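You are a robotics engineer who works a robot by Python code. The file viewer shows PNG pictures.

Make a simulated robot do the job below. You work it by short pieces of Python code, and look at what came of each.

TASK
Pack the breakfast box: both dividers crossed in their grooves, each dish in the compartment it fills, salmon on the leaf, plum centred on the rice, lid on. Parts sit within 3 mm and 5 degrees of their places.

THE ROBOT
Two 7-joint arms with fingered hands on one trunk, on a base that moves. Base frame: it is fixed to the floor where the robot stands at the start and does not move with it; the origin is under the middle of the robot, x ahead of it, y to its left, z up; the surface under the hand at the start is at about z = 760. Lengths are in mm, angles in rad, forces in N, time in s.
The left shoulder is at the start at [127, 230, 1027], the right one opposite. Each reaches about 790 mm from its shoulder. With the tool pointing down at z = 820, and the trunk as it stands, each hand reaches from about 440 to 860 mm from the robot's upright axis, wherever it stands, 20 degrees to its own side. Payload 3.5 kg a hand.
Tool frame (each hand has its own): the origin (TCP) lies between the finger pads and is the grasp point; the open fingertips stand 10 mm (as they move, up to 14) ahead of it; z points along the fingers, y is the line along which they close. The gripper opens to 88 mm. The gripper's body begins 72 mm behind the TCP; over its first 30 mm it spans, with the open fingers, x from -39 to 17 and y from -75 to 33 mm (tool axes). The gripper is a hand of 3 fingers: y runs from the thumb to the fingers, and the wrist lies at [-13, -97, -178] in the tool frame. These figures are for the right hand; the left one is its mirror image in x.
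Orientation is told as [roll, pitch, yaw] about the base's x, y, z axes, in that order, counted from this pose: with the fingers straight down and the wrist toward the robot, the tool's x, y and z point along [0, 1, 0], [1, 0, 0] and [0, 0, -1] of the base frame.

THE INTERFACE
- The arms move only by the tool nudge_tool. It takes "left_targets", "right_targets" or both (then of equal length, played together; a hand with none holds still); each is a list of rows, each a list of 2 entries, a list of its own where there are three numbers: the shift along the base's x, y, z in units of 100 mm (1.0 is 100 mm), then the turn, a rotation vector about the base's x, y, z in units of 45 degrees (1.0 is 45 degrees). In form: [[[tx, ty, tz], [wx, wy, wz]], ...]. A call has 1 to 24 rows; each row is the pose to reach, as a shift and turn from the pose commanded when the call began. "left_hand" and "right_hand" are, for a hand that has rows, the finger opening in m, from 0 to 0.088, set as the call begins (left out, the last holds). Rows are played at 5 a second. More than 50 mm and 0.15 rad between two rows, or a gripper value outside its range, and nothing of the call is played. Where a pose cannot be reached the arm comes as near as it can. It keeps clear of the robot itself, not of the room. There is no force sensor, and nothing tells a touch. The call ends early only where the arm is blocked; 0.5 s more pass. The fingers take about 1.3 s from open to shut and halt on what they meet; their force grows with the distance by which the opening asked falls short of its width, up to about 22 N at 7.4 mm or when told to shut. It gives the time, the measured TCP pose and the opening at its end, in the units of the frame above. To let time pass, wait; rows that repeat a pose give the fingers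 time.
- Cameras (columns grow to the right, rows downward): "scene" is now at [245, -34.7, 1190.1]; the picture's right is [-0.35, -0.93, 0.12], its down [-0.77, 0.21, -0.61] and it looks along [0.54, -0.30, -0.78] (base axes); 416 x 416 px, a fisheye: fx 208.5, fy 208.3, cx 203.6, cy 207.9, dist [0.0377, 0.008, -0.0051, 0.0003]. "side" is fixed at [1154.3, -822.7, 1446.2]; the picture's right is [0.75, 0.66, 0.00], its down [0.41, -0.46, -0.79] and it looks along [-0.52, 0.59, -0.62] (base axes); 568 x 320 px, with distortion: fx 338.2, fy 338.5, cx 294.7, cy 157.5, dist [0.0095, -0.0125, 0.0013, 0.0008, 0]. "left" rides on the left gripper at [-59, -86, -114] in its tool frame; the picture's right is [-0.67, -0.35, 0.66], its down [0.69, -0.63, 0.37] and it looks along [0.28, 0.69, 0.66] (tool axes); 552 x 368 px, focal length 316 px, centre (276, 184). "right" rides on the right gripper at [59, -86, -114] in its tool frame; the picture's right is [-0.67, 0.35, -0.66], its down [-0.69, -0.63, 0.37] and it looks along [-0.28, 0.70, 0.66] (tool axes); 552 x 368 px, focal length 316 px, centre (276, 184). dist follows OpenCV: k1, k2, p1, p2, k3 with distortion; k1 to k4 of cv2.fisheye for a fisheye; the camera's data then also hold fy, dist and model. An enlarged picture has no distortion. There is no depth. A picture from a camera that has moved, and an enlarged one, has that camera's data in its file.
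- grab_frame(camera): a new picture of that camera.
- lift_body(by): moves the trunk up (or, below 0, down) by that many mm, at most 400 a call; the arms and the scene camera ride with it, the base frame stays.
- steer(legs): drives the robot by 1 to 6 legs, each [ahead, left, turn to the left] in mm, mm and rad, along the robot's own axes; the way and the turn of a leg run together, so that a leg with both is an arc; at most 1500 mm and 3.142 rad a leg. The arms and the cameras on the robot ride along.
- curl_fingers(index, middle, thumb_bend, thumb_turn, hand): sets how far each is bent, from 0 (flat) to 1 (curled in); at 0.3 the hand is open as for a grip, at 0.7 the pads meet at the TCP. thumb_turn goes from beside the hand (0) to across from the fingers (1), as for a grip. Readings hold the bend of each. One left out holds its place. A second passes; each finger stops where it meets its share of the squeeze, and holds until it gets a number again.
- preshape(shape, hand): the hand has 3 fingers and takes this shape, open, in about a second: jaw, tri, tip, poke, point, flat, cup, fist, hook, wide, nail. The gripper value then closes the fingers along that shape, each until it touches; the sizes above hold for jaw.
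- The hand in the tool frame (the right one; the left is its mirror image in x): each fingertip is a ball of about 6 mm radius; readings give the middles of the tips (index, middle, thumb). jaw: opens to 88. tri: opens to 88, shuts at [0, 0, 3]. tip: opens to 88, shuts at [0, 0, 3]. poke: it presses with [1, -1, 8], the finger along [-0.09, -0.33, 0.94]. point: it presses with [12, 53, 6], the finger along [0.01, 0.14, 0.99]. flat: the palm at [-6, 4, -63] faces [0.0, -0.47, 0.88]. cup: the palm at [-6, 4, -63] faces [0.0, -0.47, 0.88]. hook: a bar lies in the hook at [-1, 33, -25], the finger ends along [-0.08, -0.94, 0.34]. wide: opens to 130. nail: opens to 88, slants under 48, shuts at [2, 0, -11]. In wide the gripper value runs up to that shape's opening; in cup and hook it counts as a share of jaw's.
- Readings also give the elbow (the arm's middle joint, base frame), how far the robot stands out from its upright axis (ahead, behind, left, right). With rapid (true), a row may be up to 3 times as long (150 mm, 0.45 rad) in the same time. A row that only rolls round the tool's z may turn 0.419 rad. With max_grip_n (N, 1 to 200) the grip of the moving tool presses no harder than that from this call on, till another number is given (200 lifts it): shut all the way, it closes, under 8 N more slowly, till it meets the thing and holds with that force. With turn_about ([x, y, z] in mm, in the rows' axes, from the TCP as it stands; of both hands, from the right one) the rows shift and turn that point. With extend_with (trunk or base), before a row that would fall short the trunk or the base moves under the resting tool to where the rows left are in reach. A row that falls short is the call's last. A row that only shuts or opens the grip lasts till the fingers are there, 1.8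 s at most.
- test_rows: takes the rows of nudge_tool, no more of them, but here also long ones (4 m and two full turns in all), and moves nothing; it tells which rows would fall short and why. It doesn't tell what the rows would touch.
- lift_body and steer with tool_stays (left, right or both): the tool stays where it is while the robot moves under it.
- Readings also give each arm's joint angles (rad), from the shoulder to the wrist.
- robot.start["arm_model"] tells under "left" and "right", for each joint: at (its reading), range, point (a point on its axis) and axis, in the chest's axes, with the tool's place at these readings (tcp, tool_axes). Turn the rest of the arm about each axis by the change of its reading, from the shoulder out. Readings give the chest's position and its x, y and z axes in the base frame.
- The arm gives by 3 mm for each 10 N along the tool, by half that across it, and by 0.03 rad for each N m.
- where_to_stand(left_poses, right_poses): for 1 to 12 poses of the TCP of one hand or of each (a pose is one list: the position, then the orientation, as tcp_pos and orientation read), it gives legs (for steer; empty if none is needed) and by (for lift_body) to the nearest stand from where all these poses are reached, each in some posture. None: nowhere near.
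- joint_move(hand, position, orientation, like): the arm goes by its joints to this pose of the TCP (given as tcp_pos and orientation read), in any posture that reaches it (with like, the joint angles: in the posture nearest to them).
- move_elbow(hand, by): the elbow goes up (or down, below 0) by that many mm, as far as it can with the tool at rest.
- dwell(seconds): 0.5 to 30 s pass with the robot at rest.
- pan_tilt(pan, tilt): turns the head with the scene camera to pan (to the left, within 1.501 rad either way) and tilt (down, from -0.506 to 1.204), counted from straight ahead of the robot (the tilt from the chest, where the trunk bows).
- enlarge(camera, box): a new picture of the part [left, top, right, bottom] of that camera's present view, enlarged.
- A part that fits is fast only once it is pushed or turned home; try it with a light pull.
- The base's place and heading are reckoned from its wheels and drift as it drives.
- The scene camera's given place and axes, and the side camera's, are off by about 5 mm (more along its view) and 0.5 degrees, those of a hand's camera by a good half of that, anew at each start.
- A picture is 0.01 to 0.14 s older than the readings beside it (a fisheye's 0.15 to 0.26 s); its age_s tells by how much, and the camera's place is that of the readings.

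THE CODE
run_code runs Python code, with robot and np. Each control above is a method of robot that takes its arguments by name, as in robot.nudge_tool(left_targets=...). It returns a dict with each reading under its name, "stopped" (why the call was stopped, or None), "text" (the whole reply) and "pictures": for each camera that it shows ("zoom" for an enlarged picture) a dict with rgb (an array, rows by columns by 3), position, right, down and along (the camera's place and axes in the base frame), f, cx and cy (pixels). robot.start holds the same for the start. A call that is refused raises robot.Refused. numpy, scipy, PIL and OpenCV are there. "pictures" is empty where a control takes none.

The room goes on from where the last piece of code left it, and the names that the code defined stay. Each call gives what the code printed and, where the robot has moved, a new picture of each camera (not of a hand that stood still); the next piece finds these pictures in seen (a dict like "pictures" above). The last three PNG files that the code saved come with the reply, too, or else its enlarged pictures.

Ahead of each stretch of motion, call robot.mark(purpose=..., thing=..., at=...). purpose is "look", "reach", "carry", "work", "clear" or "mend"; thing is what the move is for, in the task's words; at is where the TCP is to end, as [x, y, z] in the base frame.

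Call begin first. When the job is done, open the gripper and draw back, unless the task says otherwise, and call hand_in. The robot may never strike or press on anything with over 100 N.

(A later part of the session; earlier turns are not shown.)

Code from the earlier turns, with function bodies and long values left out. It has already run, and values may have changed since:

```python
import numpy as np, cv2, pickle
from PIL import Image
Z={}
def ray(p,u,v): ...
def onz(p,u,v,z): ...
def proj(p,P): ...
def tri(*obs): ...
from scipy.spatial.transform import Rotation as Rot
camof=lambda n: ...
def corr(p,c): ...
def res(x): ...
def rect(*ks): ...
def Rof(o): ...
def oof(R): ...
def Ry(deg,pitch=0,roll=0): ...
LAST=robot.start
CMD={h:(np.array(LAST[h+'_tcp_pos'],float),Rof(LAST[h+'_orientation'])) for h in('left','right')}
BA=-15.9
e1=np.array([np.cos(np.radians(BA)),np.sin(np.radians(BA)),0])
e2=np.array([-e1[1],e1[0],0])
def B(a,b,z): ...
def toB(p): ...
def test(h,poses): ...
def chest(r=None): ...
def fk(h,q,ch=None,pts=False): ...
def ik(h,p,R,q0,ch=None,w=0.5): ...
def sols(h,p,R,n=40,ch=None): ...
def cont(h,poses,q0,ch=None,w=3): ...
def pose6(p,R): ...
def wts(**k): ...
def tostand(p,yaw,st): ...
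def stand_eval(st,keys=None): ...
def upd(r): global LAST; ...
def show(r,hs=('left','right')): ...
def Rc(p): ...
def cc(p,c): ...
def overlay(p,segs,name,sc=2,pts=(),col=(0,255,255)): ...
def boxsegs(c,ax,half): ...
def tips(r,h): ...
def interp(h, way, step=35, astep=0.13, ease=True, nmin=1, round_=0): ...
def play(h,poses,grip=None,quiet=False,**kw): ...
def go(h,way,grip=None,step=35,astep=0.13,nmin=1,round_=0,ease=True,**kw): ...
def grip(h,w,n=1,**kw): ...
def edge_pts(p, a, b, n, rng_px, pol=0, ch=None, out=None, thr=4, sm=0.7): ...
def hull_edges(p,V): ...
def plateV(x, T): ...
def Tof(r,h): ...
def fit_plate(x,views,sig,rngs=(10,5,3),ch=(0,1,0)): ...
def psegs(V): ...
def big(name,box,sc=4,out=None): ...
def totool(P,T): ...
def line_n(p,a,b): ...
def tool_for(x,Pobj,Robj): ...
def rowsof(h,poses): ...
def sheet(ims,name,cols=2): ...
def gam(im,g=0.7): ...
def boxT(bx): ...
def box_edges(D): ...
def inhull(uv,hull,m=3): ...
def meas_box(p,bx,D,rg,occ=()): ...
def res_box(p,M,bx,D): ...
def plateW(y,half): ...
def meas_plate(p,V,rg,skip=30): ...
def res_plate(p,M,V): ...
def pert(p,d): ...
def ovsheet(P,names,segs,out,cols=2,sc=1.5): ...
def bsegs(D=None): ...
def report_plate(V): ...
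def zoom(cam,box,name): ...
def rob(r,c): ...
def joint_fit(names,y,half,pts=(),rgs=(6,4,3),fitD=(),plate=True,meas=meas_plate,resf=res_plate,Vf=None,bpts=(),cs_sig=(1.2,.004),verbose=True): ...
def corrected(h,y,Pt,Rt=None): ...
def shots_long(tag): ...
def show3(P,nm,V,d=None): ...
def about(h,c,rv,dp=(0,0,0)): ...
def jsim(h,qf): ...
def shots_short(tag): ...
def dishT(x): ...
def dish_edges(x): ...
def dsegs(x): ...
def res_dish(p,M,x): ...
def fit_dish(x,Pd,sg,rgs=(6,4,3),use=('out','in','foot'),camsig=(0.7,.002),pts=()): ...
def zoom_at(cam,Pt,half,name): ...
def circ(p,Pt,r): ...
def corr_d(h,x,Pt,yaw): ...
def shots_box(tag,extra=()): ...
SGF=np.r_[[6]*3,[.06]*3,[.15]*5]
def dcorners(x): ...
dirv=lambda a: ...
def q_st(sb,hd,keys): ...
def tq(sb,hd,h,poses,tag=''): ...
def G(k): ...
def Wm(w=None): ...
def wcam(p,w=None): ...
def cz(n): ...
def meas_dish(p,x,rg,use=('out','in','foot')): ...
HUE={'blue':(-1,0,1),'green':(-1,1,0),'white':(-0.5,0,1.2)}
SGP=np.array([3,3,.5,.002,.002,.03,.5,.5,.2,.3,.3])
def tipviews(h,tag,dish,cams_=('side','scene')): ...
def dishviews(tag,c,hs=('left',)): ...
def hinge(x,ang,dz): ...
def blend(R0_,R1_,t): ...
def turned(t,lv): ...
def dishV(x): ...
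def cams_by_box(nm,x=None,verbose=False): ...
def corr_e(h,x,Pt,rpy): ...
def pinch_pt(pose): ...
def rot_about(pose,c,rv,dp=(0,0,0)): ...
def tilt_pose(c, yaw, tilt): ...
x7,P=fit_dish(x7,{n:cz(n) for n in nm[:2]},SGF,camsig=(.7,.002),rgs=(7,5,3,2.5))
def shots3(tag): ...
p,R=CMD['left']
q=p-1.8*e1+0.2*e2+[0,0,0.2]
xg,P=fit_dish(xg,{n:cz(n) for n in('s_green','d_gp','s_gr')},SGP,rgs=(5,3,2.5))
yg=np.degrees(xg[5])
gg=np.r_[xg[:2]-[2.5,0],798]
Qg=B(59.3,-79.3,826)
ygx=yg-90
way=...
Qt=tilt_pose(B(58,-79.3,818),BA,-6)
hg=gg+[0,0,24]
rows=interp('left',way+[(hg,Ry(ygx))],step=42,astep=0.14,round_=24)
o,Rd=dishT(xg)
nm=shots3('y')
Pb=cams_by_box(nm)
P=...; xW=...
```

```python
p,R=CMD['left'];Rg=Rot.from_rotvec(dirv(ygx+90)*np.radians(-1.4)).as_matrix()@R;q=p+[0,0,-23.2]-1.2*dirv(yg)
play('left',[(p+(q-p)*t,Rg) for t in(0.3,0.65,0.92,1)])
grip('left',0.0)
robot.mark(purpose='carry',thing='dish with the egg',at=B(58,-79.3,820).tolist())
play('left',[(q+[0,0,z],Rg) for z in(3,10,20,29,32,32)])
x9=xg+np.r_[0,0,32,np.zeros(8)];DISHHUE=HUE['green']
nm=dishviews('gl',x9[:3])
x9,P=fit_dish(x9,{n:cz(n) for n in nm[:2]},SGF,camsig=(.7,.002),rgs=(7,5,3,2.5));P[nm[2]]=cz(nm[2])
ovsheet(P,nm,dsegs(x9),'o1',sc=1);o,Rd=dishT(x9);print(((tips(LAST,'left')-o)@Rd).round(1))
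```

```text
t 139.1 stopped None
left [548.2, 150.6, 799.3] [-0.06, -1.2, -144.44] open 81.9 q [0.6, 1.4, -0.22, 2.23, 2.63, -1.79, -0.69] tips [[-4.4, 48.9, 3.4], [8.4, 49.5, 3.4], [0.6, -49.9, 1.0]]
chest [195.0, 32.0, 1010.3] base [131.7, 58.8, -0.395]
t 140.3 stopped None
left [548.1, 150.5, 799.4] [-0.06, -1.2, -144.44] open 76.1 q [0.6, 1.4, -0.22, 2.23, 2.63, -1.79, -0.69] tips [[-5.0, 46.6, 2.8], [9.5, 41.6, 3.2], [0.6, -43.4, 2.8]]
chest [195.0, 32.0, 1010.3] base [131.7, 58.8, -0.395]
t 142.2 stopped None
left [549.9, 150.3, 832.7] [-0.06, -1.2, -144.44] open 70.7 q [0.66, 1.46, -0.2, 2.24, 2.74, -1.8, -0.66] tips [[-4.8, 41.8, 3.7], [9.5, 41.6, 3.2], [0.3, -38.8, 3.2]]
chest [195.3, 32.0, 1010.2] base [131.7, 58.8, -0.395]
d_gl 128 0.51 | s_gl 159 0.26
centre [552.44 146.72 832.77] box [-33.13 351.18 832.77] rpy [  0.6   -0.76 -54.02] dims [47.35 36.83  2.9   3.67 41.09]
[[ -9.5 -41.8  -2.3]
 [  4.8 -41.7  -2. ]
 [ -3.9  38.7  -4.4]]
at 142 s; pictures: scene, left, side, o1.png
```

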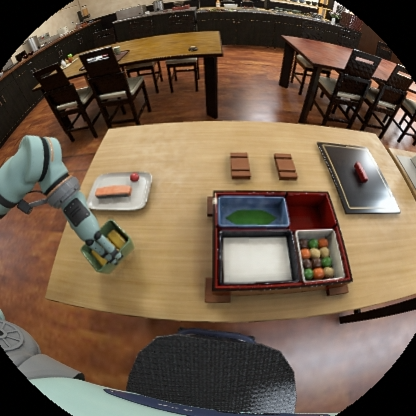

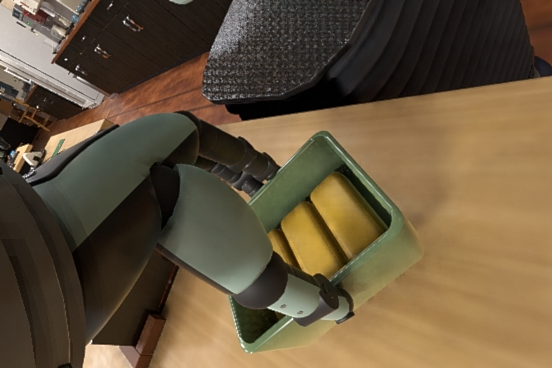

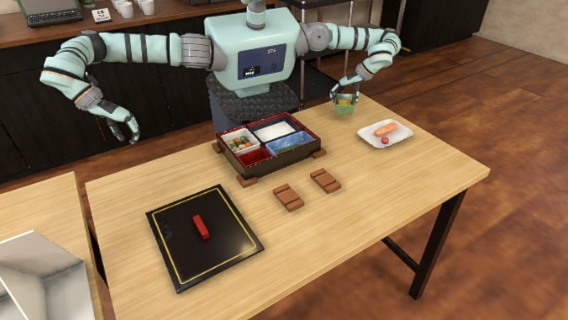

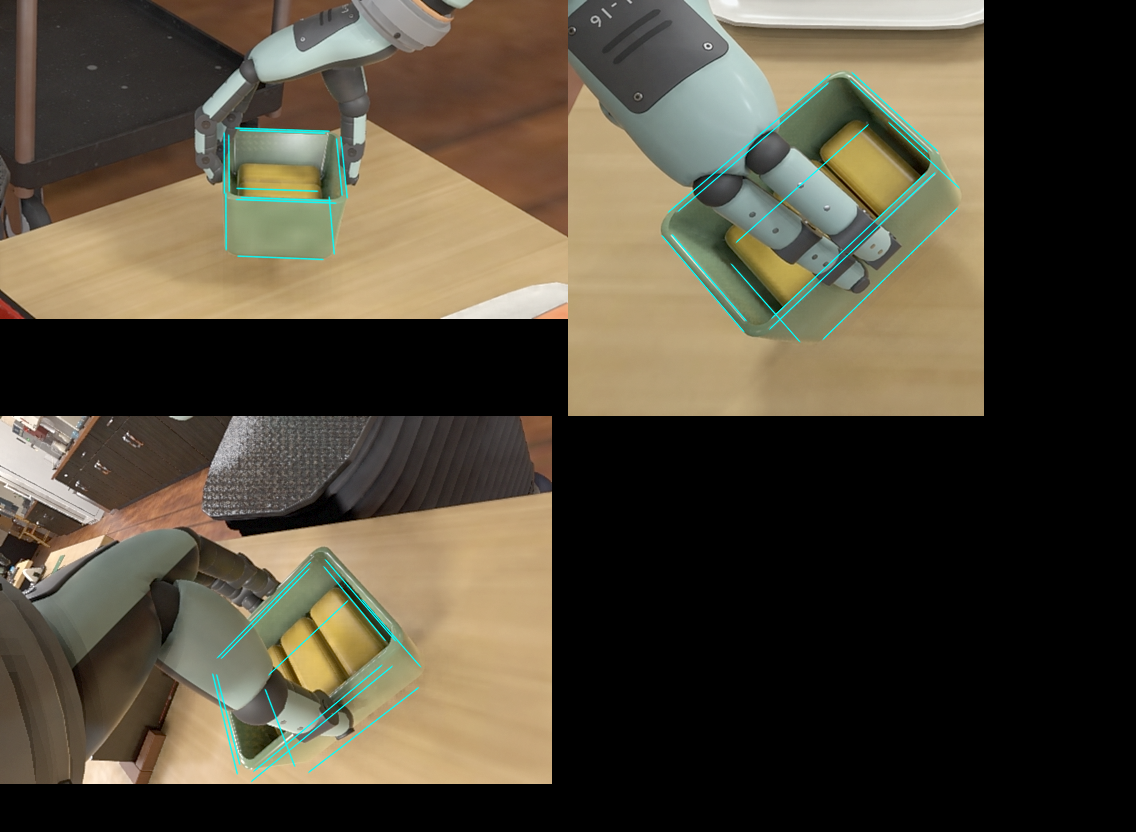

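```python
import inspect
show(LAST,['left','right'])
print(x9)
print(CMD['left'])
```

```text
t 142.2 stopped None
left [549.9, 150.3, 832.7] [-0.06, -1.2, -144.44] open 70.7 q [0.66, 1.46, -0.2, 2.24, 2.74, -1.8, -0.66] tips [[-4.8, 41.8, 3.7], [9.5, 41.6, 3.2], [0.3, -38.8, 3.2]]
right [334.4, -559.7, 930.3] [0.29, 0.0, 32.31] open 20.3 q [2.26, 2.19, -1.86, 1.67, 2.79, -1.61, -0.6] tips [[5.4, 16.2, 2.4], [-8.8, 16.8, 3.9], [-0.6, -16.9, 2.0]]
chest [195.3, 32.0, 1010.2] base [131.7, 58.8, -0.395]
[552.44 146.72 832.77   0.    -0.02  -0.94  47.35  36.83   2.9    3.67
  41.09]
(array([548.75, 147.96, 830.8 ]), array([[ 0.58, -0.81, -0.02],
       [-0.81, -0.58, -0.01],
       [ 0.  ,  0.02, -1.  ]]))
at 142 s; pictures: none, as the robot has not moved
```

```python
ims=[]
for cam in ('scene','side','left'):
    g_=robot.grab_frame(camera=cam)['pictures'][cam]
    Image.fromarray(g_['rgb']).resize((g_['rgb'].shape[1]*2,g_['rgb'].shape[0]*2),Image.LANCZOS).save('g_%s.png'%cam)
```

```text
at 142 s; pictures: g_scene.png, g_side.png, g_left.png
```

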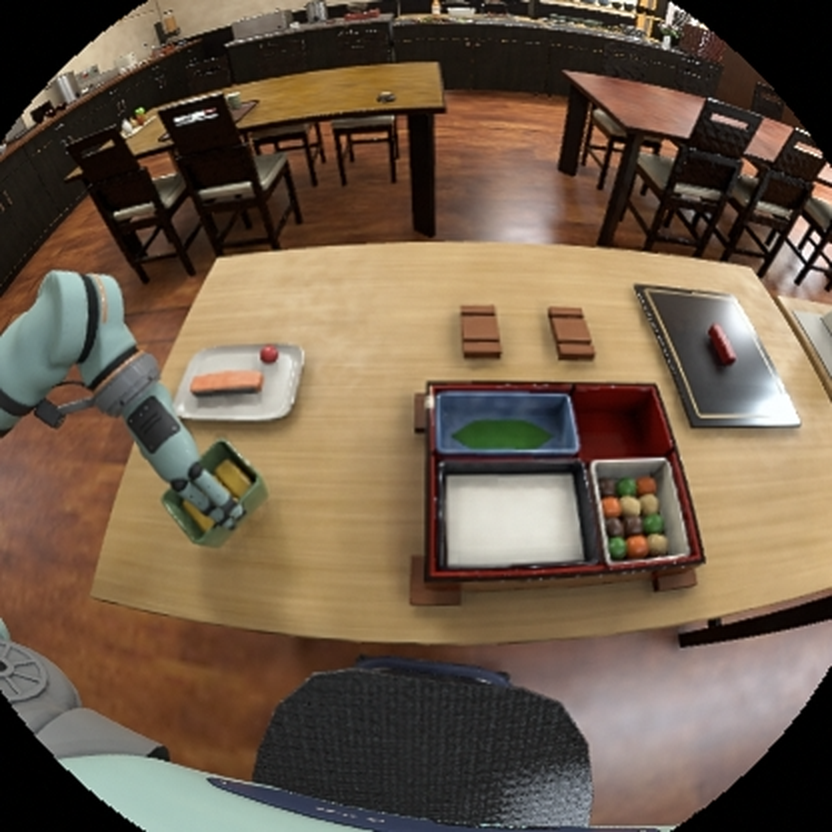

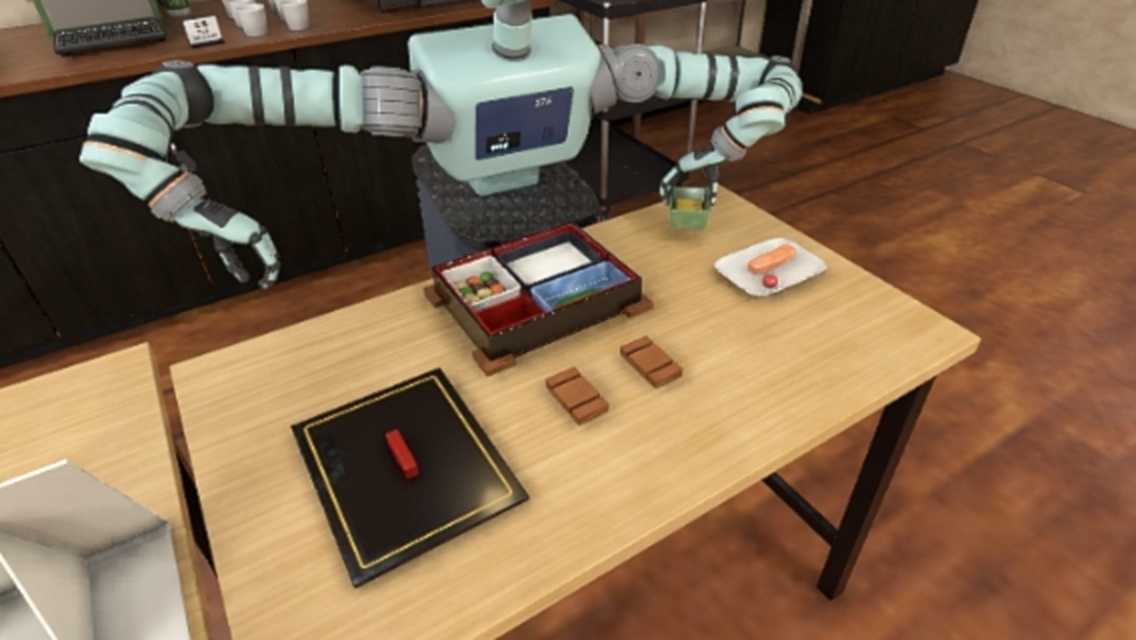

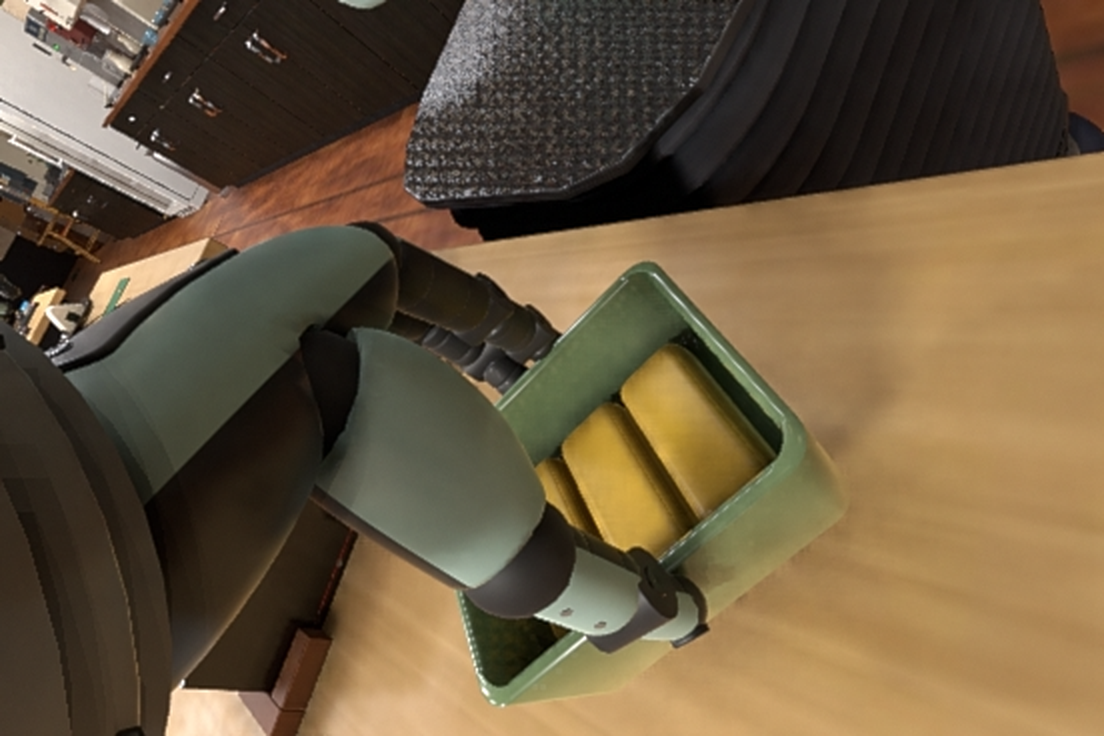

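```python
tgt=corr_e('left',x9,B(59.3,-79.3,868),[0,0,BA+90])
print(tgt[0],np.degrees(oof(tgt[1])))
p0,R0=CMD['left']
up=(p0+[0,-20,45],blend(R0,Ry(-80),.25))
mid=((p0+tgt[0])/2+[45,0,0],Ry(-80)); mid[0][2]=895
pre=(tgt[0]+[6,25,18],blend(Ry(-80),tgt[1],.9))
poses=interp('left',[up,mid,pre,tgt],step=35,astep=0.13,round_=40)
print(len(poses))
r=test('left',poses[:24])
for p,R in poses: print(p.round(0),np.degrees(oof(R)).round(0), toB(p).round(0))
```

```text
[ 524.72 -296.31  866.09] [ -0.75  -2.01 -16.14]
33
left hand would fall short: row 3, 4, 5, 6, 7, 8, 9, 10, 11, 12, 13, 14, 15, 16, 17, 18, 19, 20, 21, 22, 23, 24 (row 3: joint 5 at its end (1 is at the shoulder); short by 19.0 mm and 0.14 rad; another posture of the arm reaches the last pose; with extend_with the robot looks for a place from which the rows are in reach)
left fingertips at the last pose, as now bent (base frame): [[582.0, -177.0, 886.0], [571.0, -168.0, 887.0], [520.0, -231.0, 885.0]]
[549. 144. 840.] [ 0.  0. -4.] [-36. 348. 840.]
[549. 137. 856.] [  0.   0. -11.] [-34. 341. 856.]
[550. 126. 870.] [  0.   0. -19.] [-30. 331. 870.]
[552. 108. 877.] [  0.   0. -26.] [-23. 314. 877.]
[556.  84. 880.] [  0.   0. -33.] [-13. 292. 880.]
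[560.  59. 882.] [  0.   0. -40.] [ -2. 269. 882.]
[564.  35. 885.] [  0.   0. -48.] [  9. 247. 885.]
[568.  10. 887.] [  0.   0. -55.] [ 19. 224. 887.]
[572. -14. 889.] [  0.   0. -62.] [ 30. 202. 889.]
[576. -39. 892.] [  0.   0. -69.] [ 40. 179. 892.]
[579. -62. 894.] [  0.  -0. -77.] [ 50. 158. 894.]
[580. -79. 894.] [  0.   0. -84.] [ 55. 142. 894.]
[578. -90. 894.] [  0.   0. -91.] [ 56. 130. 894.]
[ 575. -101.  894.] [  0.   0. -98.] [ 56. 119. 894.]
[ 572. -111.  893.] [   0.    0. -106.] [ 56. 108. 893.]
[ 569. -122.  892.] [   0.    0. -113.] [ 57.  98. 892.]
[ 567. -132.  892.] [   0.    0. -120.] [ 57.  87. 892.]
[ 564. -143.  891.] [   0.    0. -128.] [ 57.  76. 891.]
[ 561. -153.  891.] [   0.    0. -135.] [ 58.  65. 891.]
[ 559. -164.  890.] [   0.    0. -142.] [ 58.  54. 890.]
[ 556. -174.  889.] [   0.    0. -149.] [ 58.  43. 889.]
[ 553. -185.  889.] [   0.    0. -157.] [ 58.  33. 889.]
[ 550. -195.  888.] [   1.    0. -164.] [ 59.  22. 888.]
[ 548. -206.  888.] [   1.    0. -171.] [ 59.  11. 888.]
[ 545. -216.  887.] [   1.    1. -178.] [ 59.   0. 887.]
[ 542. -227.  887.] [  0.   1. 174.] [ 59. -11. 887.]
[ 540. -237.  886.] [  0.   1. 167.] [ 60. -22. 886.]
[ 537. -248.  885.] [  0.   1. 160.] [ 60. -32. 885.]
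[ 534. -258.  885.] [  0.   1. 152.] [ 60. -43. 885.]
[ 531. -269.  883.] [  0.   1. 145.] [ 60. -54. 883.]
[ 529. -280.  877.] [  0.   1. 138.] [ 61. -66. 877.]
[ 526. -292.  869.] [  0.   1. 131.] [ 61. -78. 869.]
[ 525. -296.  866.] [  0.   1. 128.] [ 62. -82. 866.]
at 142 s; pictures: scene, side
```

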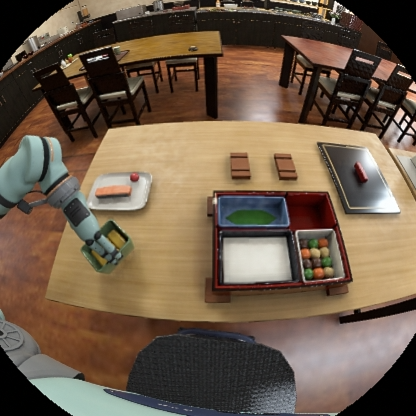

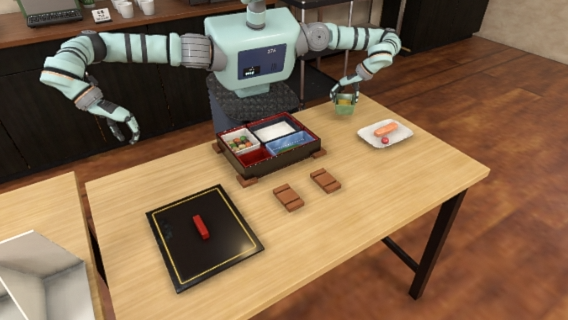

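```python
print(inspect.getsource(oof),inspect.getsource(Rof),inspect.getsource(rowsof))
R0=np.array([[0,1,0],[1,0,0],[0,0,-1]],float).T
print(np.degrees(oof(CMD['left'][1])))
pa_,Ra_=CMD['left']
up=(pa_+[0,-20,45],blend(Ra_,Ry(-80),.25))
mid=((pa_+tgt[0])/2+[45,0,0],Ry(-80)); mid[0][2]=895
pre=(tgt[0]+[6,25,18],blend(Ry(-80),tgt[1],.9))
poses=interp('left',[up,mid,pre,tgt],step=35,astep=0.13,round_=40)
print(len(poses))
r=test('left',poses[:24])
for p,R in poses: print(p.round(0),np.degrees(oof(R)).round(0), toB(p).round(0))
```

```text
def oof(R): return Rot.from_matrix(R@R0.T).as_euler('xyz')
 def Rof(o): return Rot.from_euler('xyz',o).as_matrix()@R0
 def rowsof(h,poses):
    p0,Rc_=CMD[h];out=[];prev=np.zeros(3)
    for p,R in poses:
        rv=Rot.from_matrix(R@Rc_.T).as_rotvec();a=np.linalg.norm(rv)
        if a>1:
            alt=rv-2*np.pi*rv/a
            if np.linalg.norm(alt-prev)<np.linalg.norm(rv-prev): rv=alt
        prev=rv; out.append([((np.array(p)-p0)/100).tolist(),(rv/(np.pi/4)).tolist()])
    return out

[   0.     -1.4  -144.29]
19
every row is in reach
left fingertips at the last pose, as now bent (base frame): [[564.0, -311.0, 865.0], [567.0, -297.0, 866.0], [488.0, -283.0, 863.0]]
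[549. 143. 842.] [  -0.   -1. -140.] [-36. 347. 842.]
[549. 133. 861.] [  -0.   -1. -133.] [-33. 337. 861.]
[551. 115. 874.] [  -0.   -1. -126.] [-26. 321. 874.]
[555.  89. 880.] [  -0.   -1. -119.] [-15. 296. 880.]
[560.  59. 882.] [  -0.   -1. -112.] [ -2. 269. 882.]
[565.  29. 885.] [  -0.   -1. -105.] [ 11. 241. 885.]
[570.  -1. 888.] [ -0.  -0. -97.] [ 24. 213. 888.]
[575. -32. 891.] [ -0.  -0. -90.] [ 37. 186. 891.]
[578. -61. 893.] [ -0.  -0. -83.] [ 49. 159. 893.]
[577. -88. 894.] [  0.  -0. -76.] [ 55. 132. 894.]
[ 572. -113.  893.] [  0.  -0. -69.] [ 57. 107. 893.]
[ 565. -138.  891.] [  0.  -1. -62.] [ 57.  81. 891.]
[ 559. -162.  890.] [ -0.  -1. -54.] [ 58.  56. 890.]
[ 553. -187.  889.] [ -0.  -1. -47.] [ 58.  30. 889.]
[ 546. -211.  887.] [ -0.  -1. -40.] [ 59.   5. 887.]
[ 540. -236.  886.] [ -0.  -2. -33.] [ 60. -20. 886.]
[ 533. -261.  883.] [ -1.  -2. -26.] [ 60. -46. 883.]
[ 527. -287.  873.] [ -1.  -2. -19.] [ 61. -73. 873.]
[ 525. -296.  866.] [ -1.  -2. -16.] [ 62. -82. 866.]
at 142 s; pictures: scene, side
```

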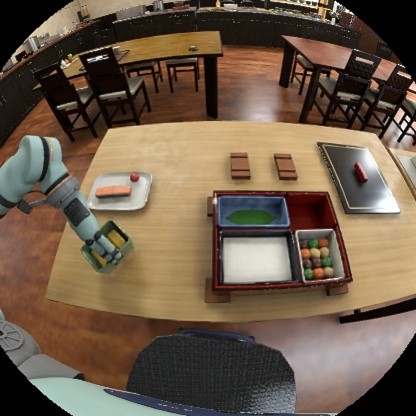

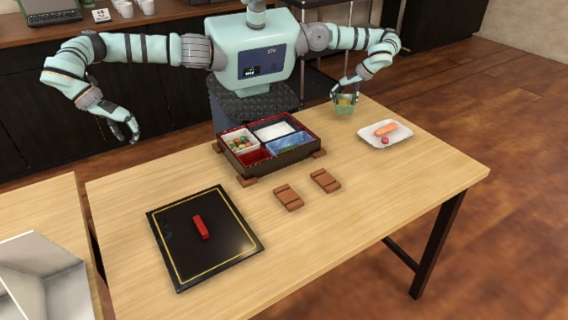

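```python
robot.mark(purpose='carry',thing='green egg dish',at=B(59.3,-79.3,825).tolist())
T_before=Tof(LAST,'left')
poses=interp('left',[up,mid,pre,tgt],step=30,astep=0.12,round_=40)
print(len(poses))
r=play('left',poses+[poses[-1]]*2)
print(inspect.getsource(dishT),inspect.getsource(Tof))
nm=shots3('g1')
sheet([Z[n]['rgb'] for n in ['s_g1F','d_g1W','l_g1','r_g1']],'o1')
```

```text
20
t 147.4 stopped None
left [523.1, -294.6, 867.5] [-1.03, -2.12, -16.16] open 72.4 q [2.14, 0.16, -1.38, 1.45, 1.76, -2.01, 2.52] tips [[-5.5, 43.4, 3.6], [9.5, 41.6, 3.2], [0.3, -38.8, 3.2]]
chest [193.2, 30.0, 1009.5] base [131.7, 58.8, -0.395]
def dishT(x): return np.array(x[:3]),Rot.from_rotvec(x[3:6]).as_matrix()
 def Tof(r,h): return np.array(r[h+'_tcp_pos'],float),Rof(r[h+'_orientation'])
at 147 s; pictures: scene, left, side, o1.png
```

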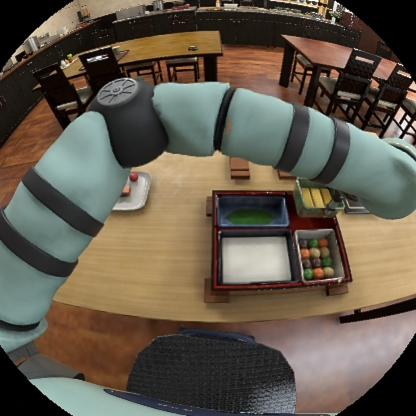

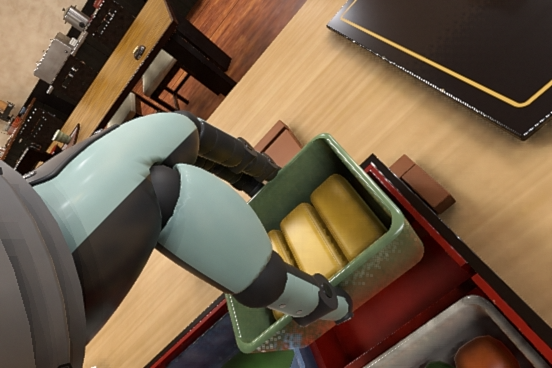

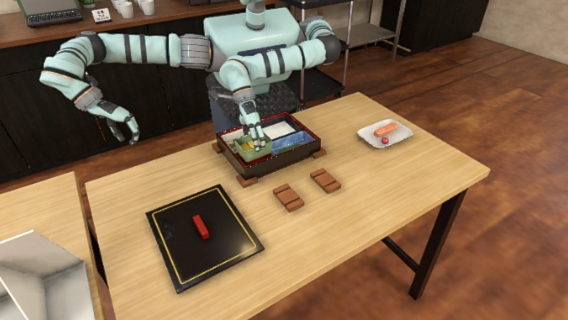

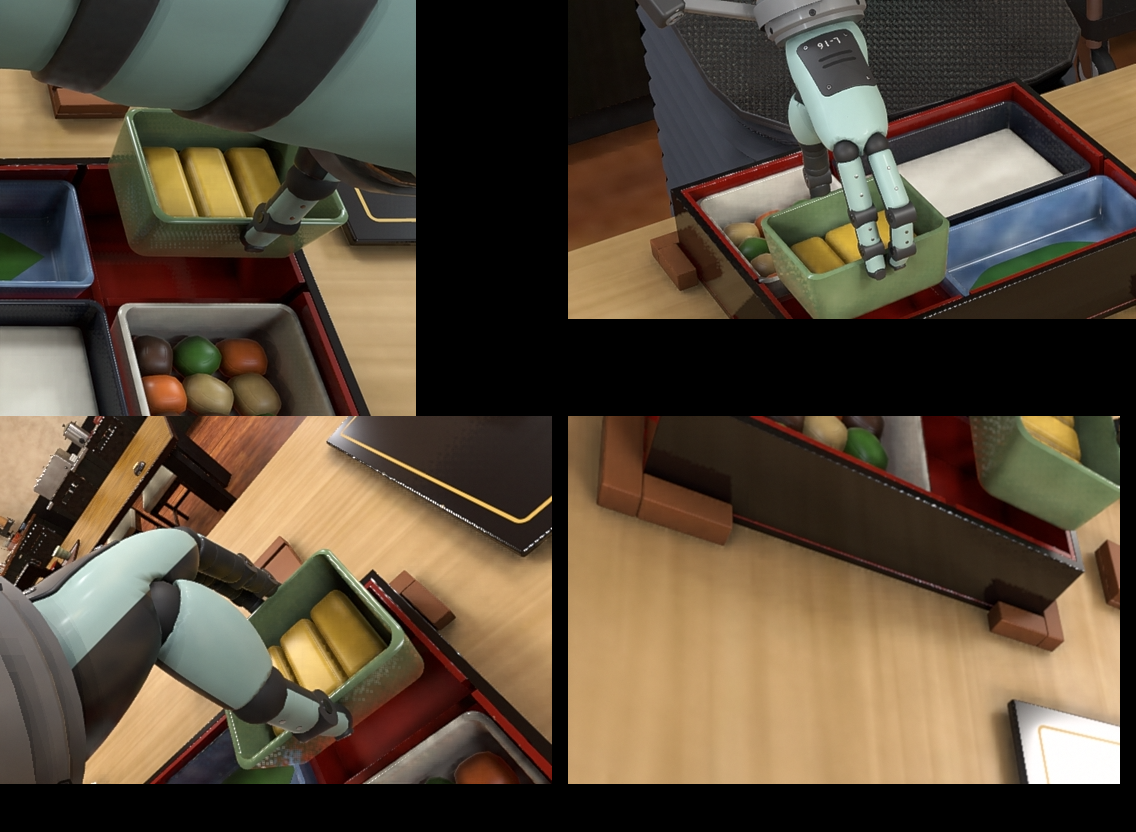

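```python
def carryx(x,Ta,Tb):
    o,Rn=dishT(x);D=Tb[1]@Ta[1].T;y=np.array(x,float).copy();y[:3]=Tb[0]+D@(o-Ta[0]);y[3:6]=Rot.from_matrix(D@Rn).as_rotvec();return y
xg=carryx(x9,T_before,Tof(LAST,'left'));print(toB(xg[:3]),Rot.from_rotvec(xg[3:6]).as_euler('xyz',degrees=True))
zoom('right',[150,0,350,134],'r_g1b'); zoom('side',[220,110,300,170],'d_g1b')
P=cams_by_box(nm+['r_g1b','d_g1b'],xg)
print(SGF)
sel=['s_g1F','d_g1b','l_g1','r_g1b']
xg1,P2=fit_dish(xg,{n:P[n] for n in sel},SGF,camsig=(.4,.001),rgs=(8,5,3,2.5),use=('out','in'))
ovsheet(P2,sel,dsegs(xg1)+bsegs(),'o1',sc=1)
```

```text
[ 59.59 -76.9  867.5 ] [-0.31  0.22 74.24]
[6.   6.   6.   0.06 0.06 0.06 0.15 0.15 0.15 0.15 0.15]
s_g1F 89 0.60 | d_g1b 131 0.54 | l_g1 107 0.73 | r_g1b 48 0.61
centre [ 526.21 -295.43  869.26] box [ 62.76 -81.24 869.26] rpy [ 0.12 -1.21 74.2 ] dims [47.26 36.84  3.06  3.67 41.09]
at 147 s; pictures: o1.png
```

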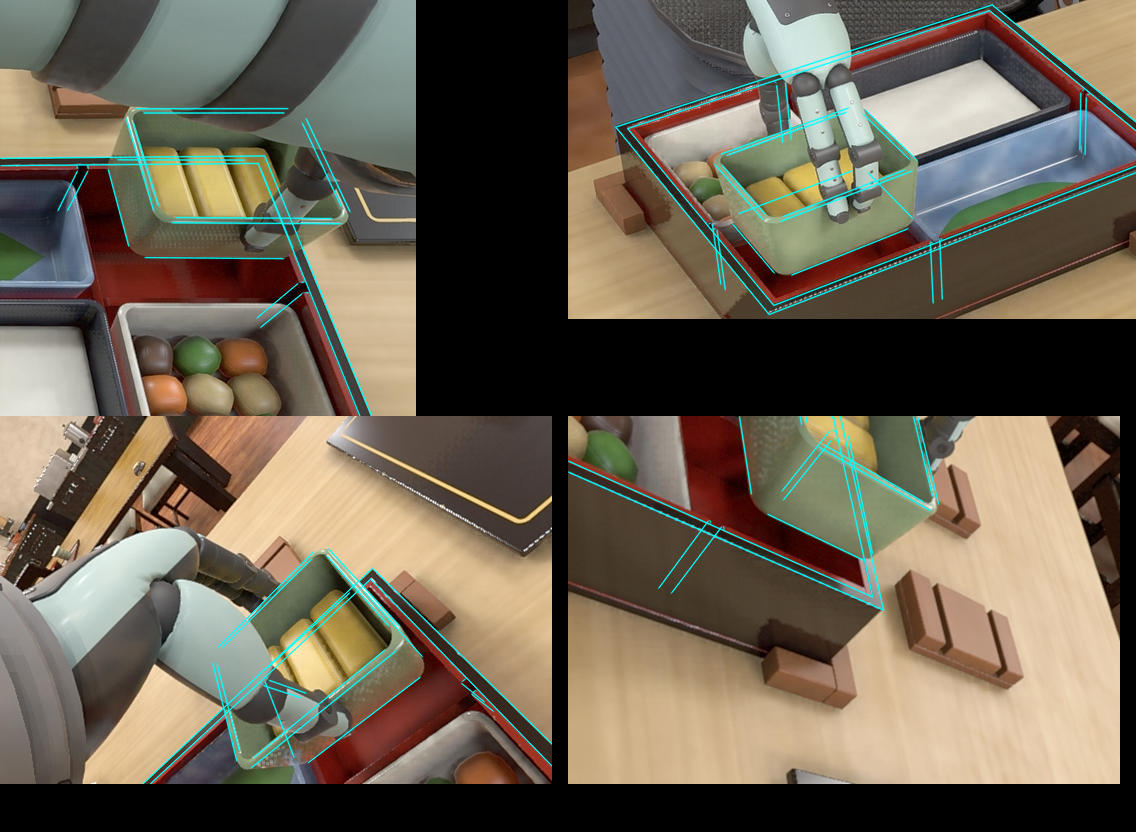

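```python
tipviews('left','g1t',dsegs(xg1),cams_=('side','scene','right'))
print([toB(t).round(1) for t in tips(LAST,'left')])
```

```text
tips [[563.3, -312.0, 865.6], [565.8, -297.1, 865.7], [486.0, -283.6, 862.9]]
[array([103. , -87.1, 865.6]), array([101.3, -72. , 865.7]), array([ 20.9, -80.9, 862.9])]
at 147 s; pictures: o1.png
```

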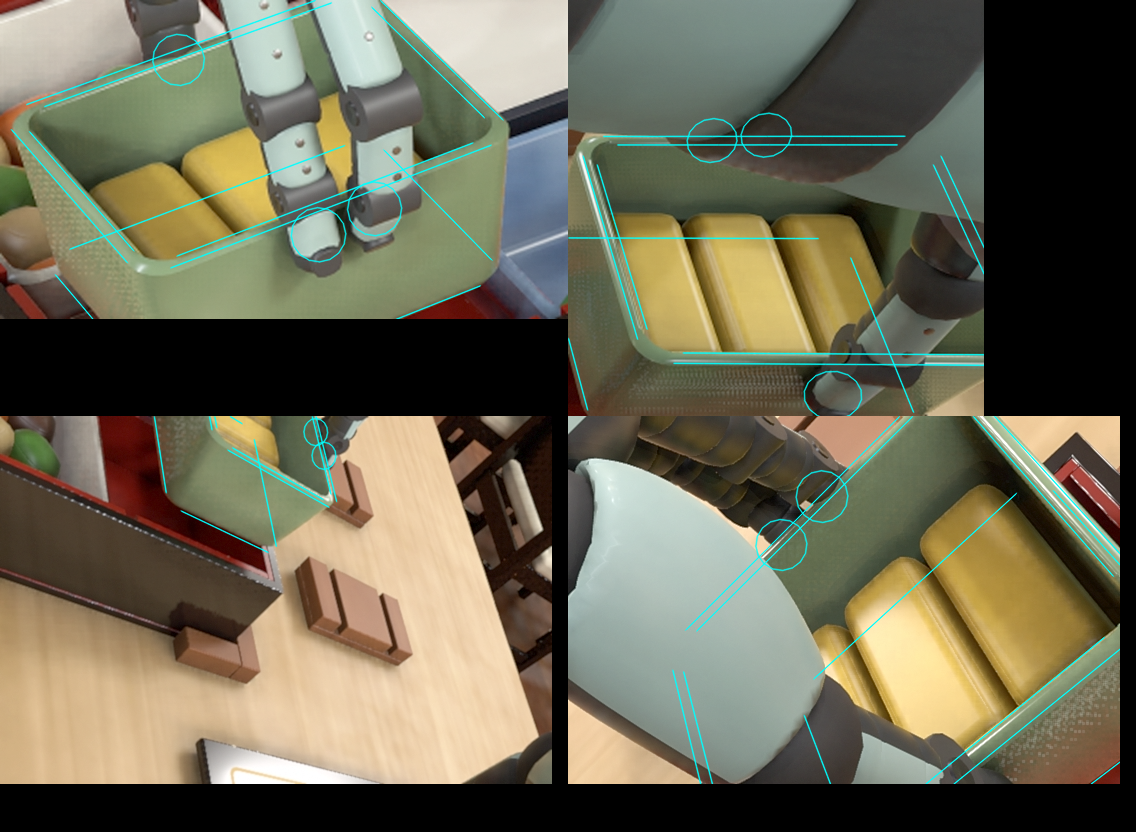

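```python
print(e1,e2)
E2=np.r_[e2[:2],0];E1=np.r_[e1[:2],0]
Rt=Rot.from_rotvec(E2*np.radians(-5))*Rot.from_euler('z',BA+90,degrees=True)
rpy=Rt.as_euler('xyz',degrees=True)
w1=corr_e('left',xg1,B(58.3,-79.3,857),(Rot.from_rotvec(E2*np.radians(-1.5))*Rot.from_euler('z',BA+90,degrees=True)).as_euler('xyz',degrees=True))
w2=corr_e('left',xg1,B(56.2,-79.3,830),rpy)
poses=interp('left',[w1,w2],step=10,astep=0.05,round_=8)
print(len(poses));r=test('left',poses)
T_before=Tof(LAST,'left')
r=play('left',poses+[poses[-1]]*2)
xg=carryx(xg1,T_before,Tof(LAST,'left'));print(toB(xg[:3]),Rot.from_rotvec(xg[3:6]).as_euler('xyz',degrees=True),rpy)
nm=shots3('g2');zoom('right',[150,0,350,134],'r_g2b'); zoom('side',[220,110,300,170],'d_g2b')
P=cams_by_box(nm+['r_g2b','d_g2b'],xg)
sel=['s_g2F','d_g2b','l_g2','r_g2b']
xg2,P2=fit_dish(xg,{n:P[n] for n in sel},SGF,camsig=(.4,.001),rgs=(8,5,3,2.5),use=('out','in'))
ovsheet(P2,sel,dsegs(xg2),'o1',sc=1)
sheet([Z[n]['rgb'] for n in sel],'o2')
print([toB(t).round(1) for t in tips(LAST,'left')])
```

```text
[ 0.96 -0.27  0.  ] [0.27 0.96 0.  ]
6
every row is in reach
left fingertips at the last pose, as now bent (base frame): [[560.0, -307.0, 830.0], [561.0, -293.0, 830.0], [483.0, -280.0, 821.0]]
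t 149.1 stopped None
left [520.8, -291.0, 828.5] [-1.83, -6.88, -16.1] open 72.4 q [2.07, 0.13, -1.46, 1.52, 1.62, -2.01, 2.63] tips [[-5.5, 43.4, 3.6], [9.5, 41.6, 3.2], [0.3, -38.8, 3.2]]
chest [192.8, 29.6, 1009.9] base [131.7, 58.8, -0.395]
[ 59.41 -78.38 830.52] [-4.63 -0.38 74.26] [-5.  -0.  74.1]
s_g2F 48 0.50 | d_g2b 131 0.61 | l_g2 92 0.79 | r_g2b 87 0.87
centre [ 523.4  -291.42  829.5 ] box [ 58.97 -78.16 829.5 ] rpy [-4.67 -0.7  74.94] dims [47.27 36.85  3.16  3.67 41.09]
[array([ 99.8, -84.2, 830.3]), array([ 98.1, -69.2, 830. ]), array([ 18.2, -78.1, 820.7])]
at 149 s; pictures: scene, left, side, o1.png, o2.png
```

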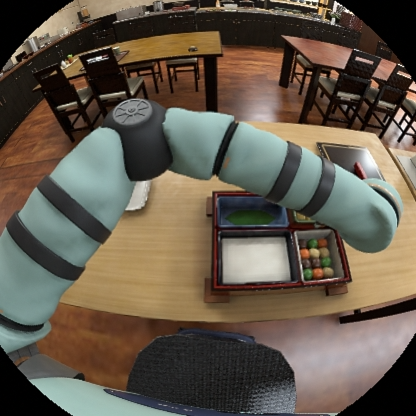

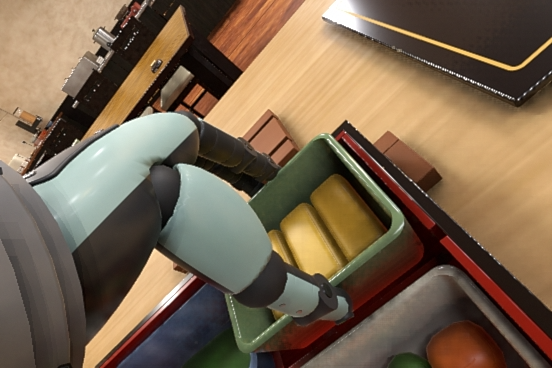

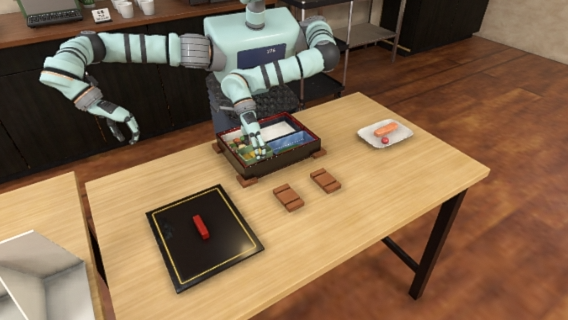

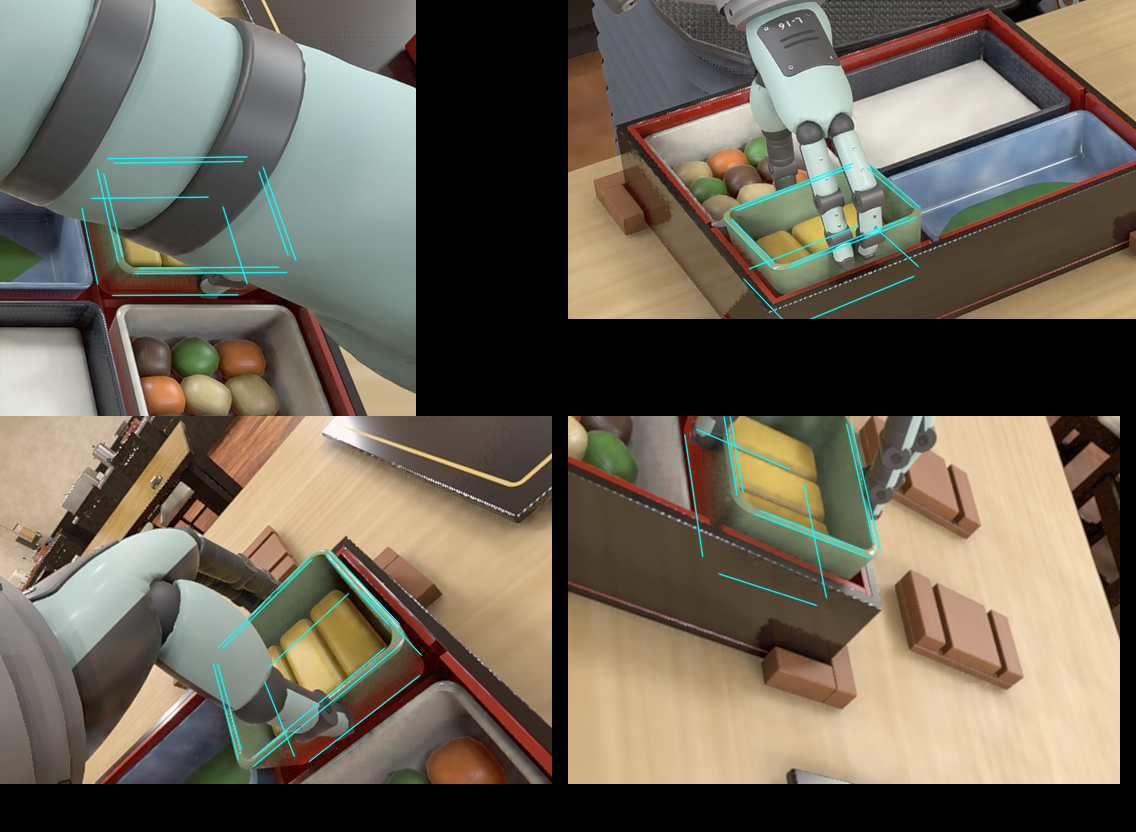

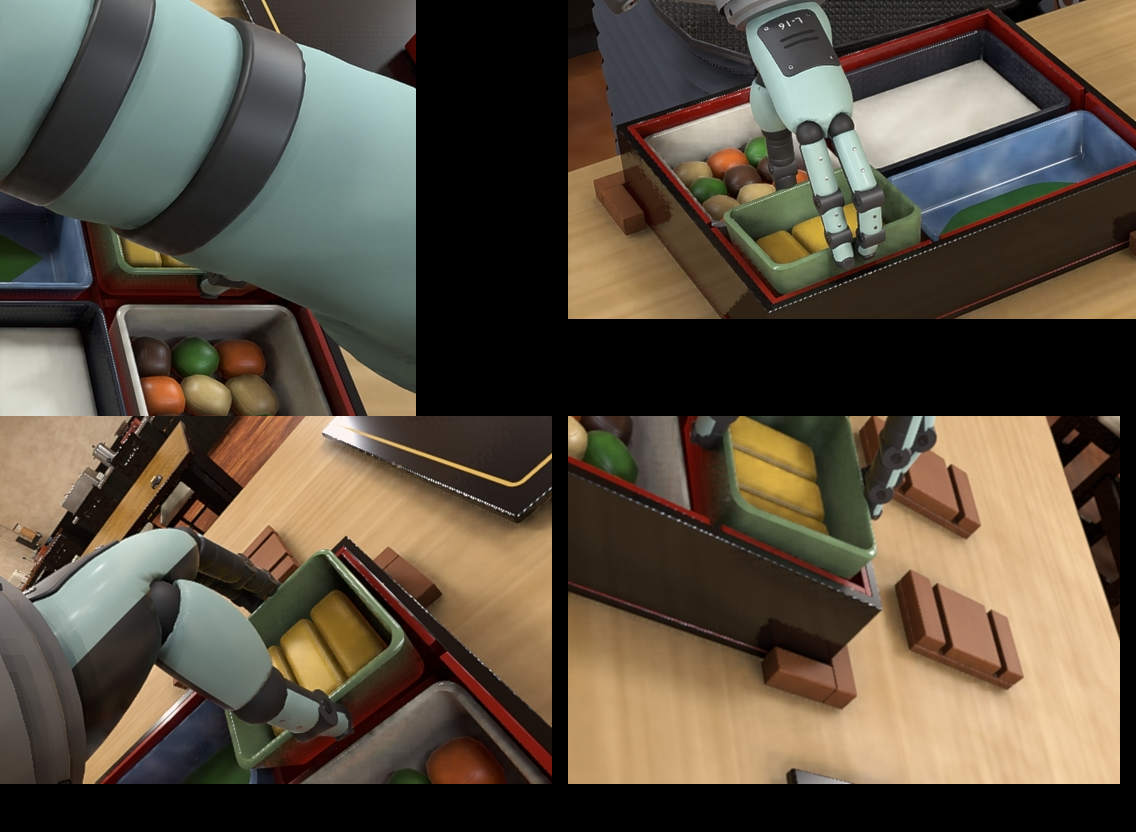

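```python
tp=tips(LAST,'left')
zoom_at('side',tp[:2].mean(0),12,'d_g2t');zoom_at('right',tp[:2].mean(0),30,'r_g2t');zoom_at('right',tp[2],30,'r_g2u');zoom_at('scene',tp[2],12,'s_g2u')
sheet([gam(Z[n]['rgb'],.7) for n in ['d_g2t','r_g2t','r_g2u','s_g2u']],'o1')
```

```text
at 149 s; pictures: o1.png
```

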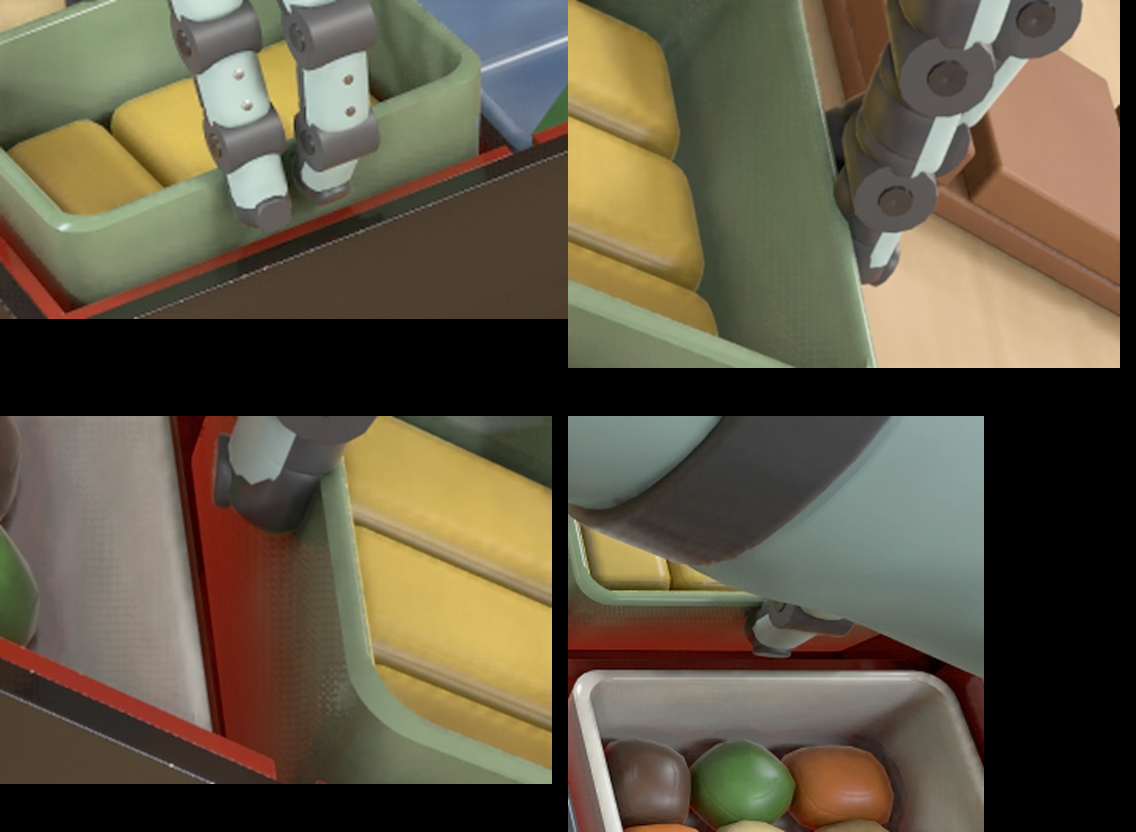

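```python
Pc=cams_by_box(['d_g2b','r_g2b','s_g2F','d_g2t','r_g2t','r_g2u','s_g2u'],xg2)
q=tri((Pc['d_g2t'],265,226),(Pc['r_g2t'],310,283));print(q,toB(q if not isinstance(q,tuple) else q[0]))
q=tri((Pc['s_g2u'],200,232),(Pc['r_g2u'],270,112));print(q,toB(q if not isinstance(q,tuple) else q[0]))
```

```text
(array([ 565.87, -314.35,  825.81]), [0.3, 0.3]) [106.09 -88.58 825.81]
(array([ 484.16, -284.45,  812.12]), [2.2, 2.2]) [ 19.32 -82.21 812.12]
at 149 s; pictures: none, as the robot has not moved
```

```python
rpy=(Rot.from_rotvec(E2*np.radians(-3))*Rot.from_euler('z',BA+90,degrees=True)).as_euler('xyz',degrees=True)
w=corr_e('left',xg2,B(57.2,-79.3,826.2),rpy)
T_before=Tof(LAST,'left')
r=play('left',[w]*3)
xg=carryx(xg2,T_before,Tof(LAST,'left'));print(toB(xg[:3]),Rot.from_rotvec(xg[3:6]).as_euler('xyz',degrees=True),rpy)
print([toB(t).round(1) for t in tips(LAST,'left')])
nm=shots3('g3');zoom('right',[150,0,350,134],'r_g3b'); zoom('side',[220,110,300,170],'d_g3b')
P=cams_by_box(nm+['r_g3b','d_g3b'],xg)
sel=['s_g3F','d_g3b','l_g3','r_g3b']
xg3,P2=fit_dish(xg,{n:P[n] for n in sel},SGF,camsig=(.4,.001),rgs=(5,3,2.5),use=('out','in'))
ovsheet(P2,sel,dsegs(xg3),'o1',sc=1)
```

```text
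t 149.8 stopped None
left [517.6, -291.7, 825.4] [-2.86, -5.33, -17.13] open 72.4 q [2.05, 0.14, -1.45, 1.52, 1.6, -1.98, 2.61] tips [[-5.5, 43.4, 3.6], [9.5, 41.6, 3.2], [0.3, -38.8, 3.2]]
chest [192.9, 29.6, 1009.9] base [131.7, 58.8, -0.395]
[ 56.12 -79.74 826.32] [-3.11  0.3  73.8 ] [-3.   0.  74.1]
[array([ 96.9, -86.6, 826.1]), array([ 95.4, -71.6, 825.6]), array([ 15.1, -79.1, 818.6])]
s_g3F 38 0.20 | d_g3b 132 0.55 | l_g3 100 0.75 | r_g3b 90 0.82
centre [ 520.42 -293.07  826.12] box [ 56.56 -80.56 826.12] rpy [-3.05  0.08 73.55] dims [47.28 36.89  3.27  3.67 41.09]
at 150 s; pictures: scene, left, side, o1.png
```

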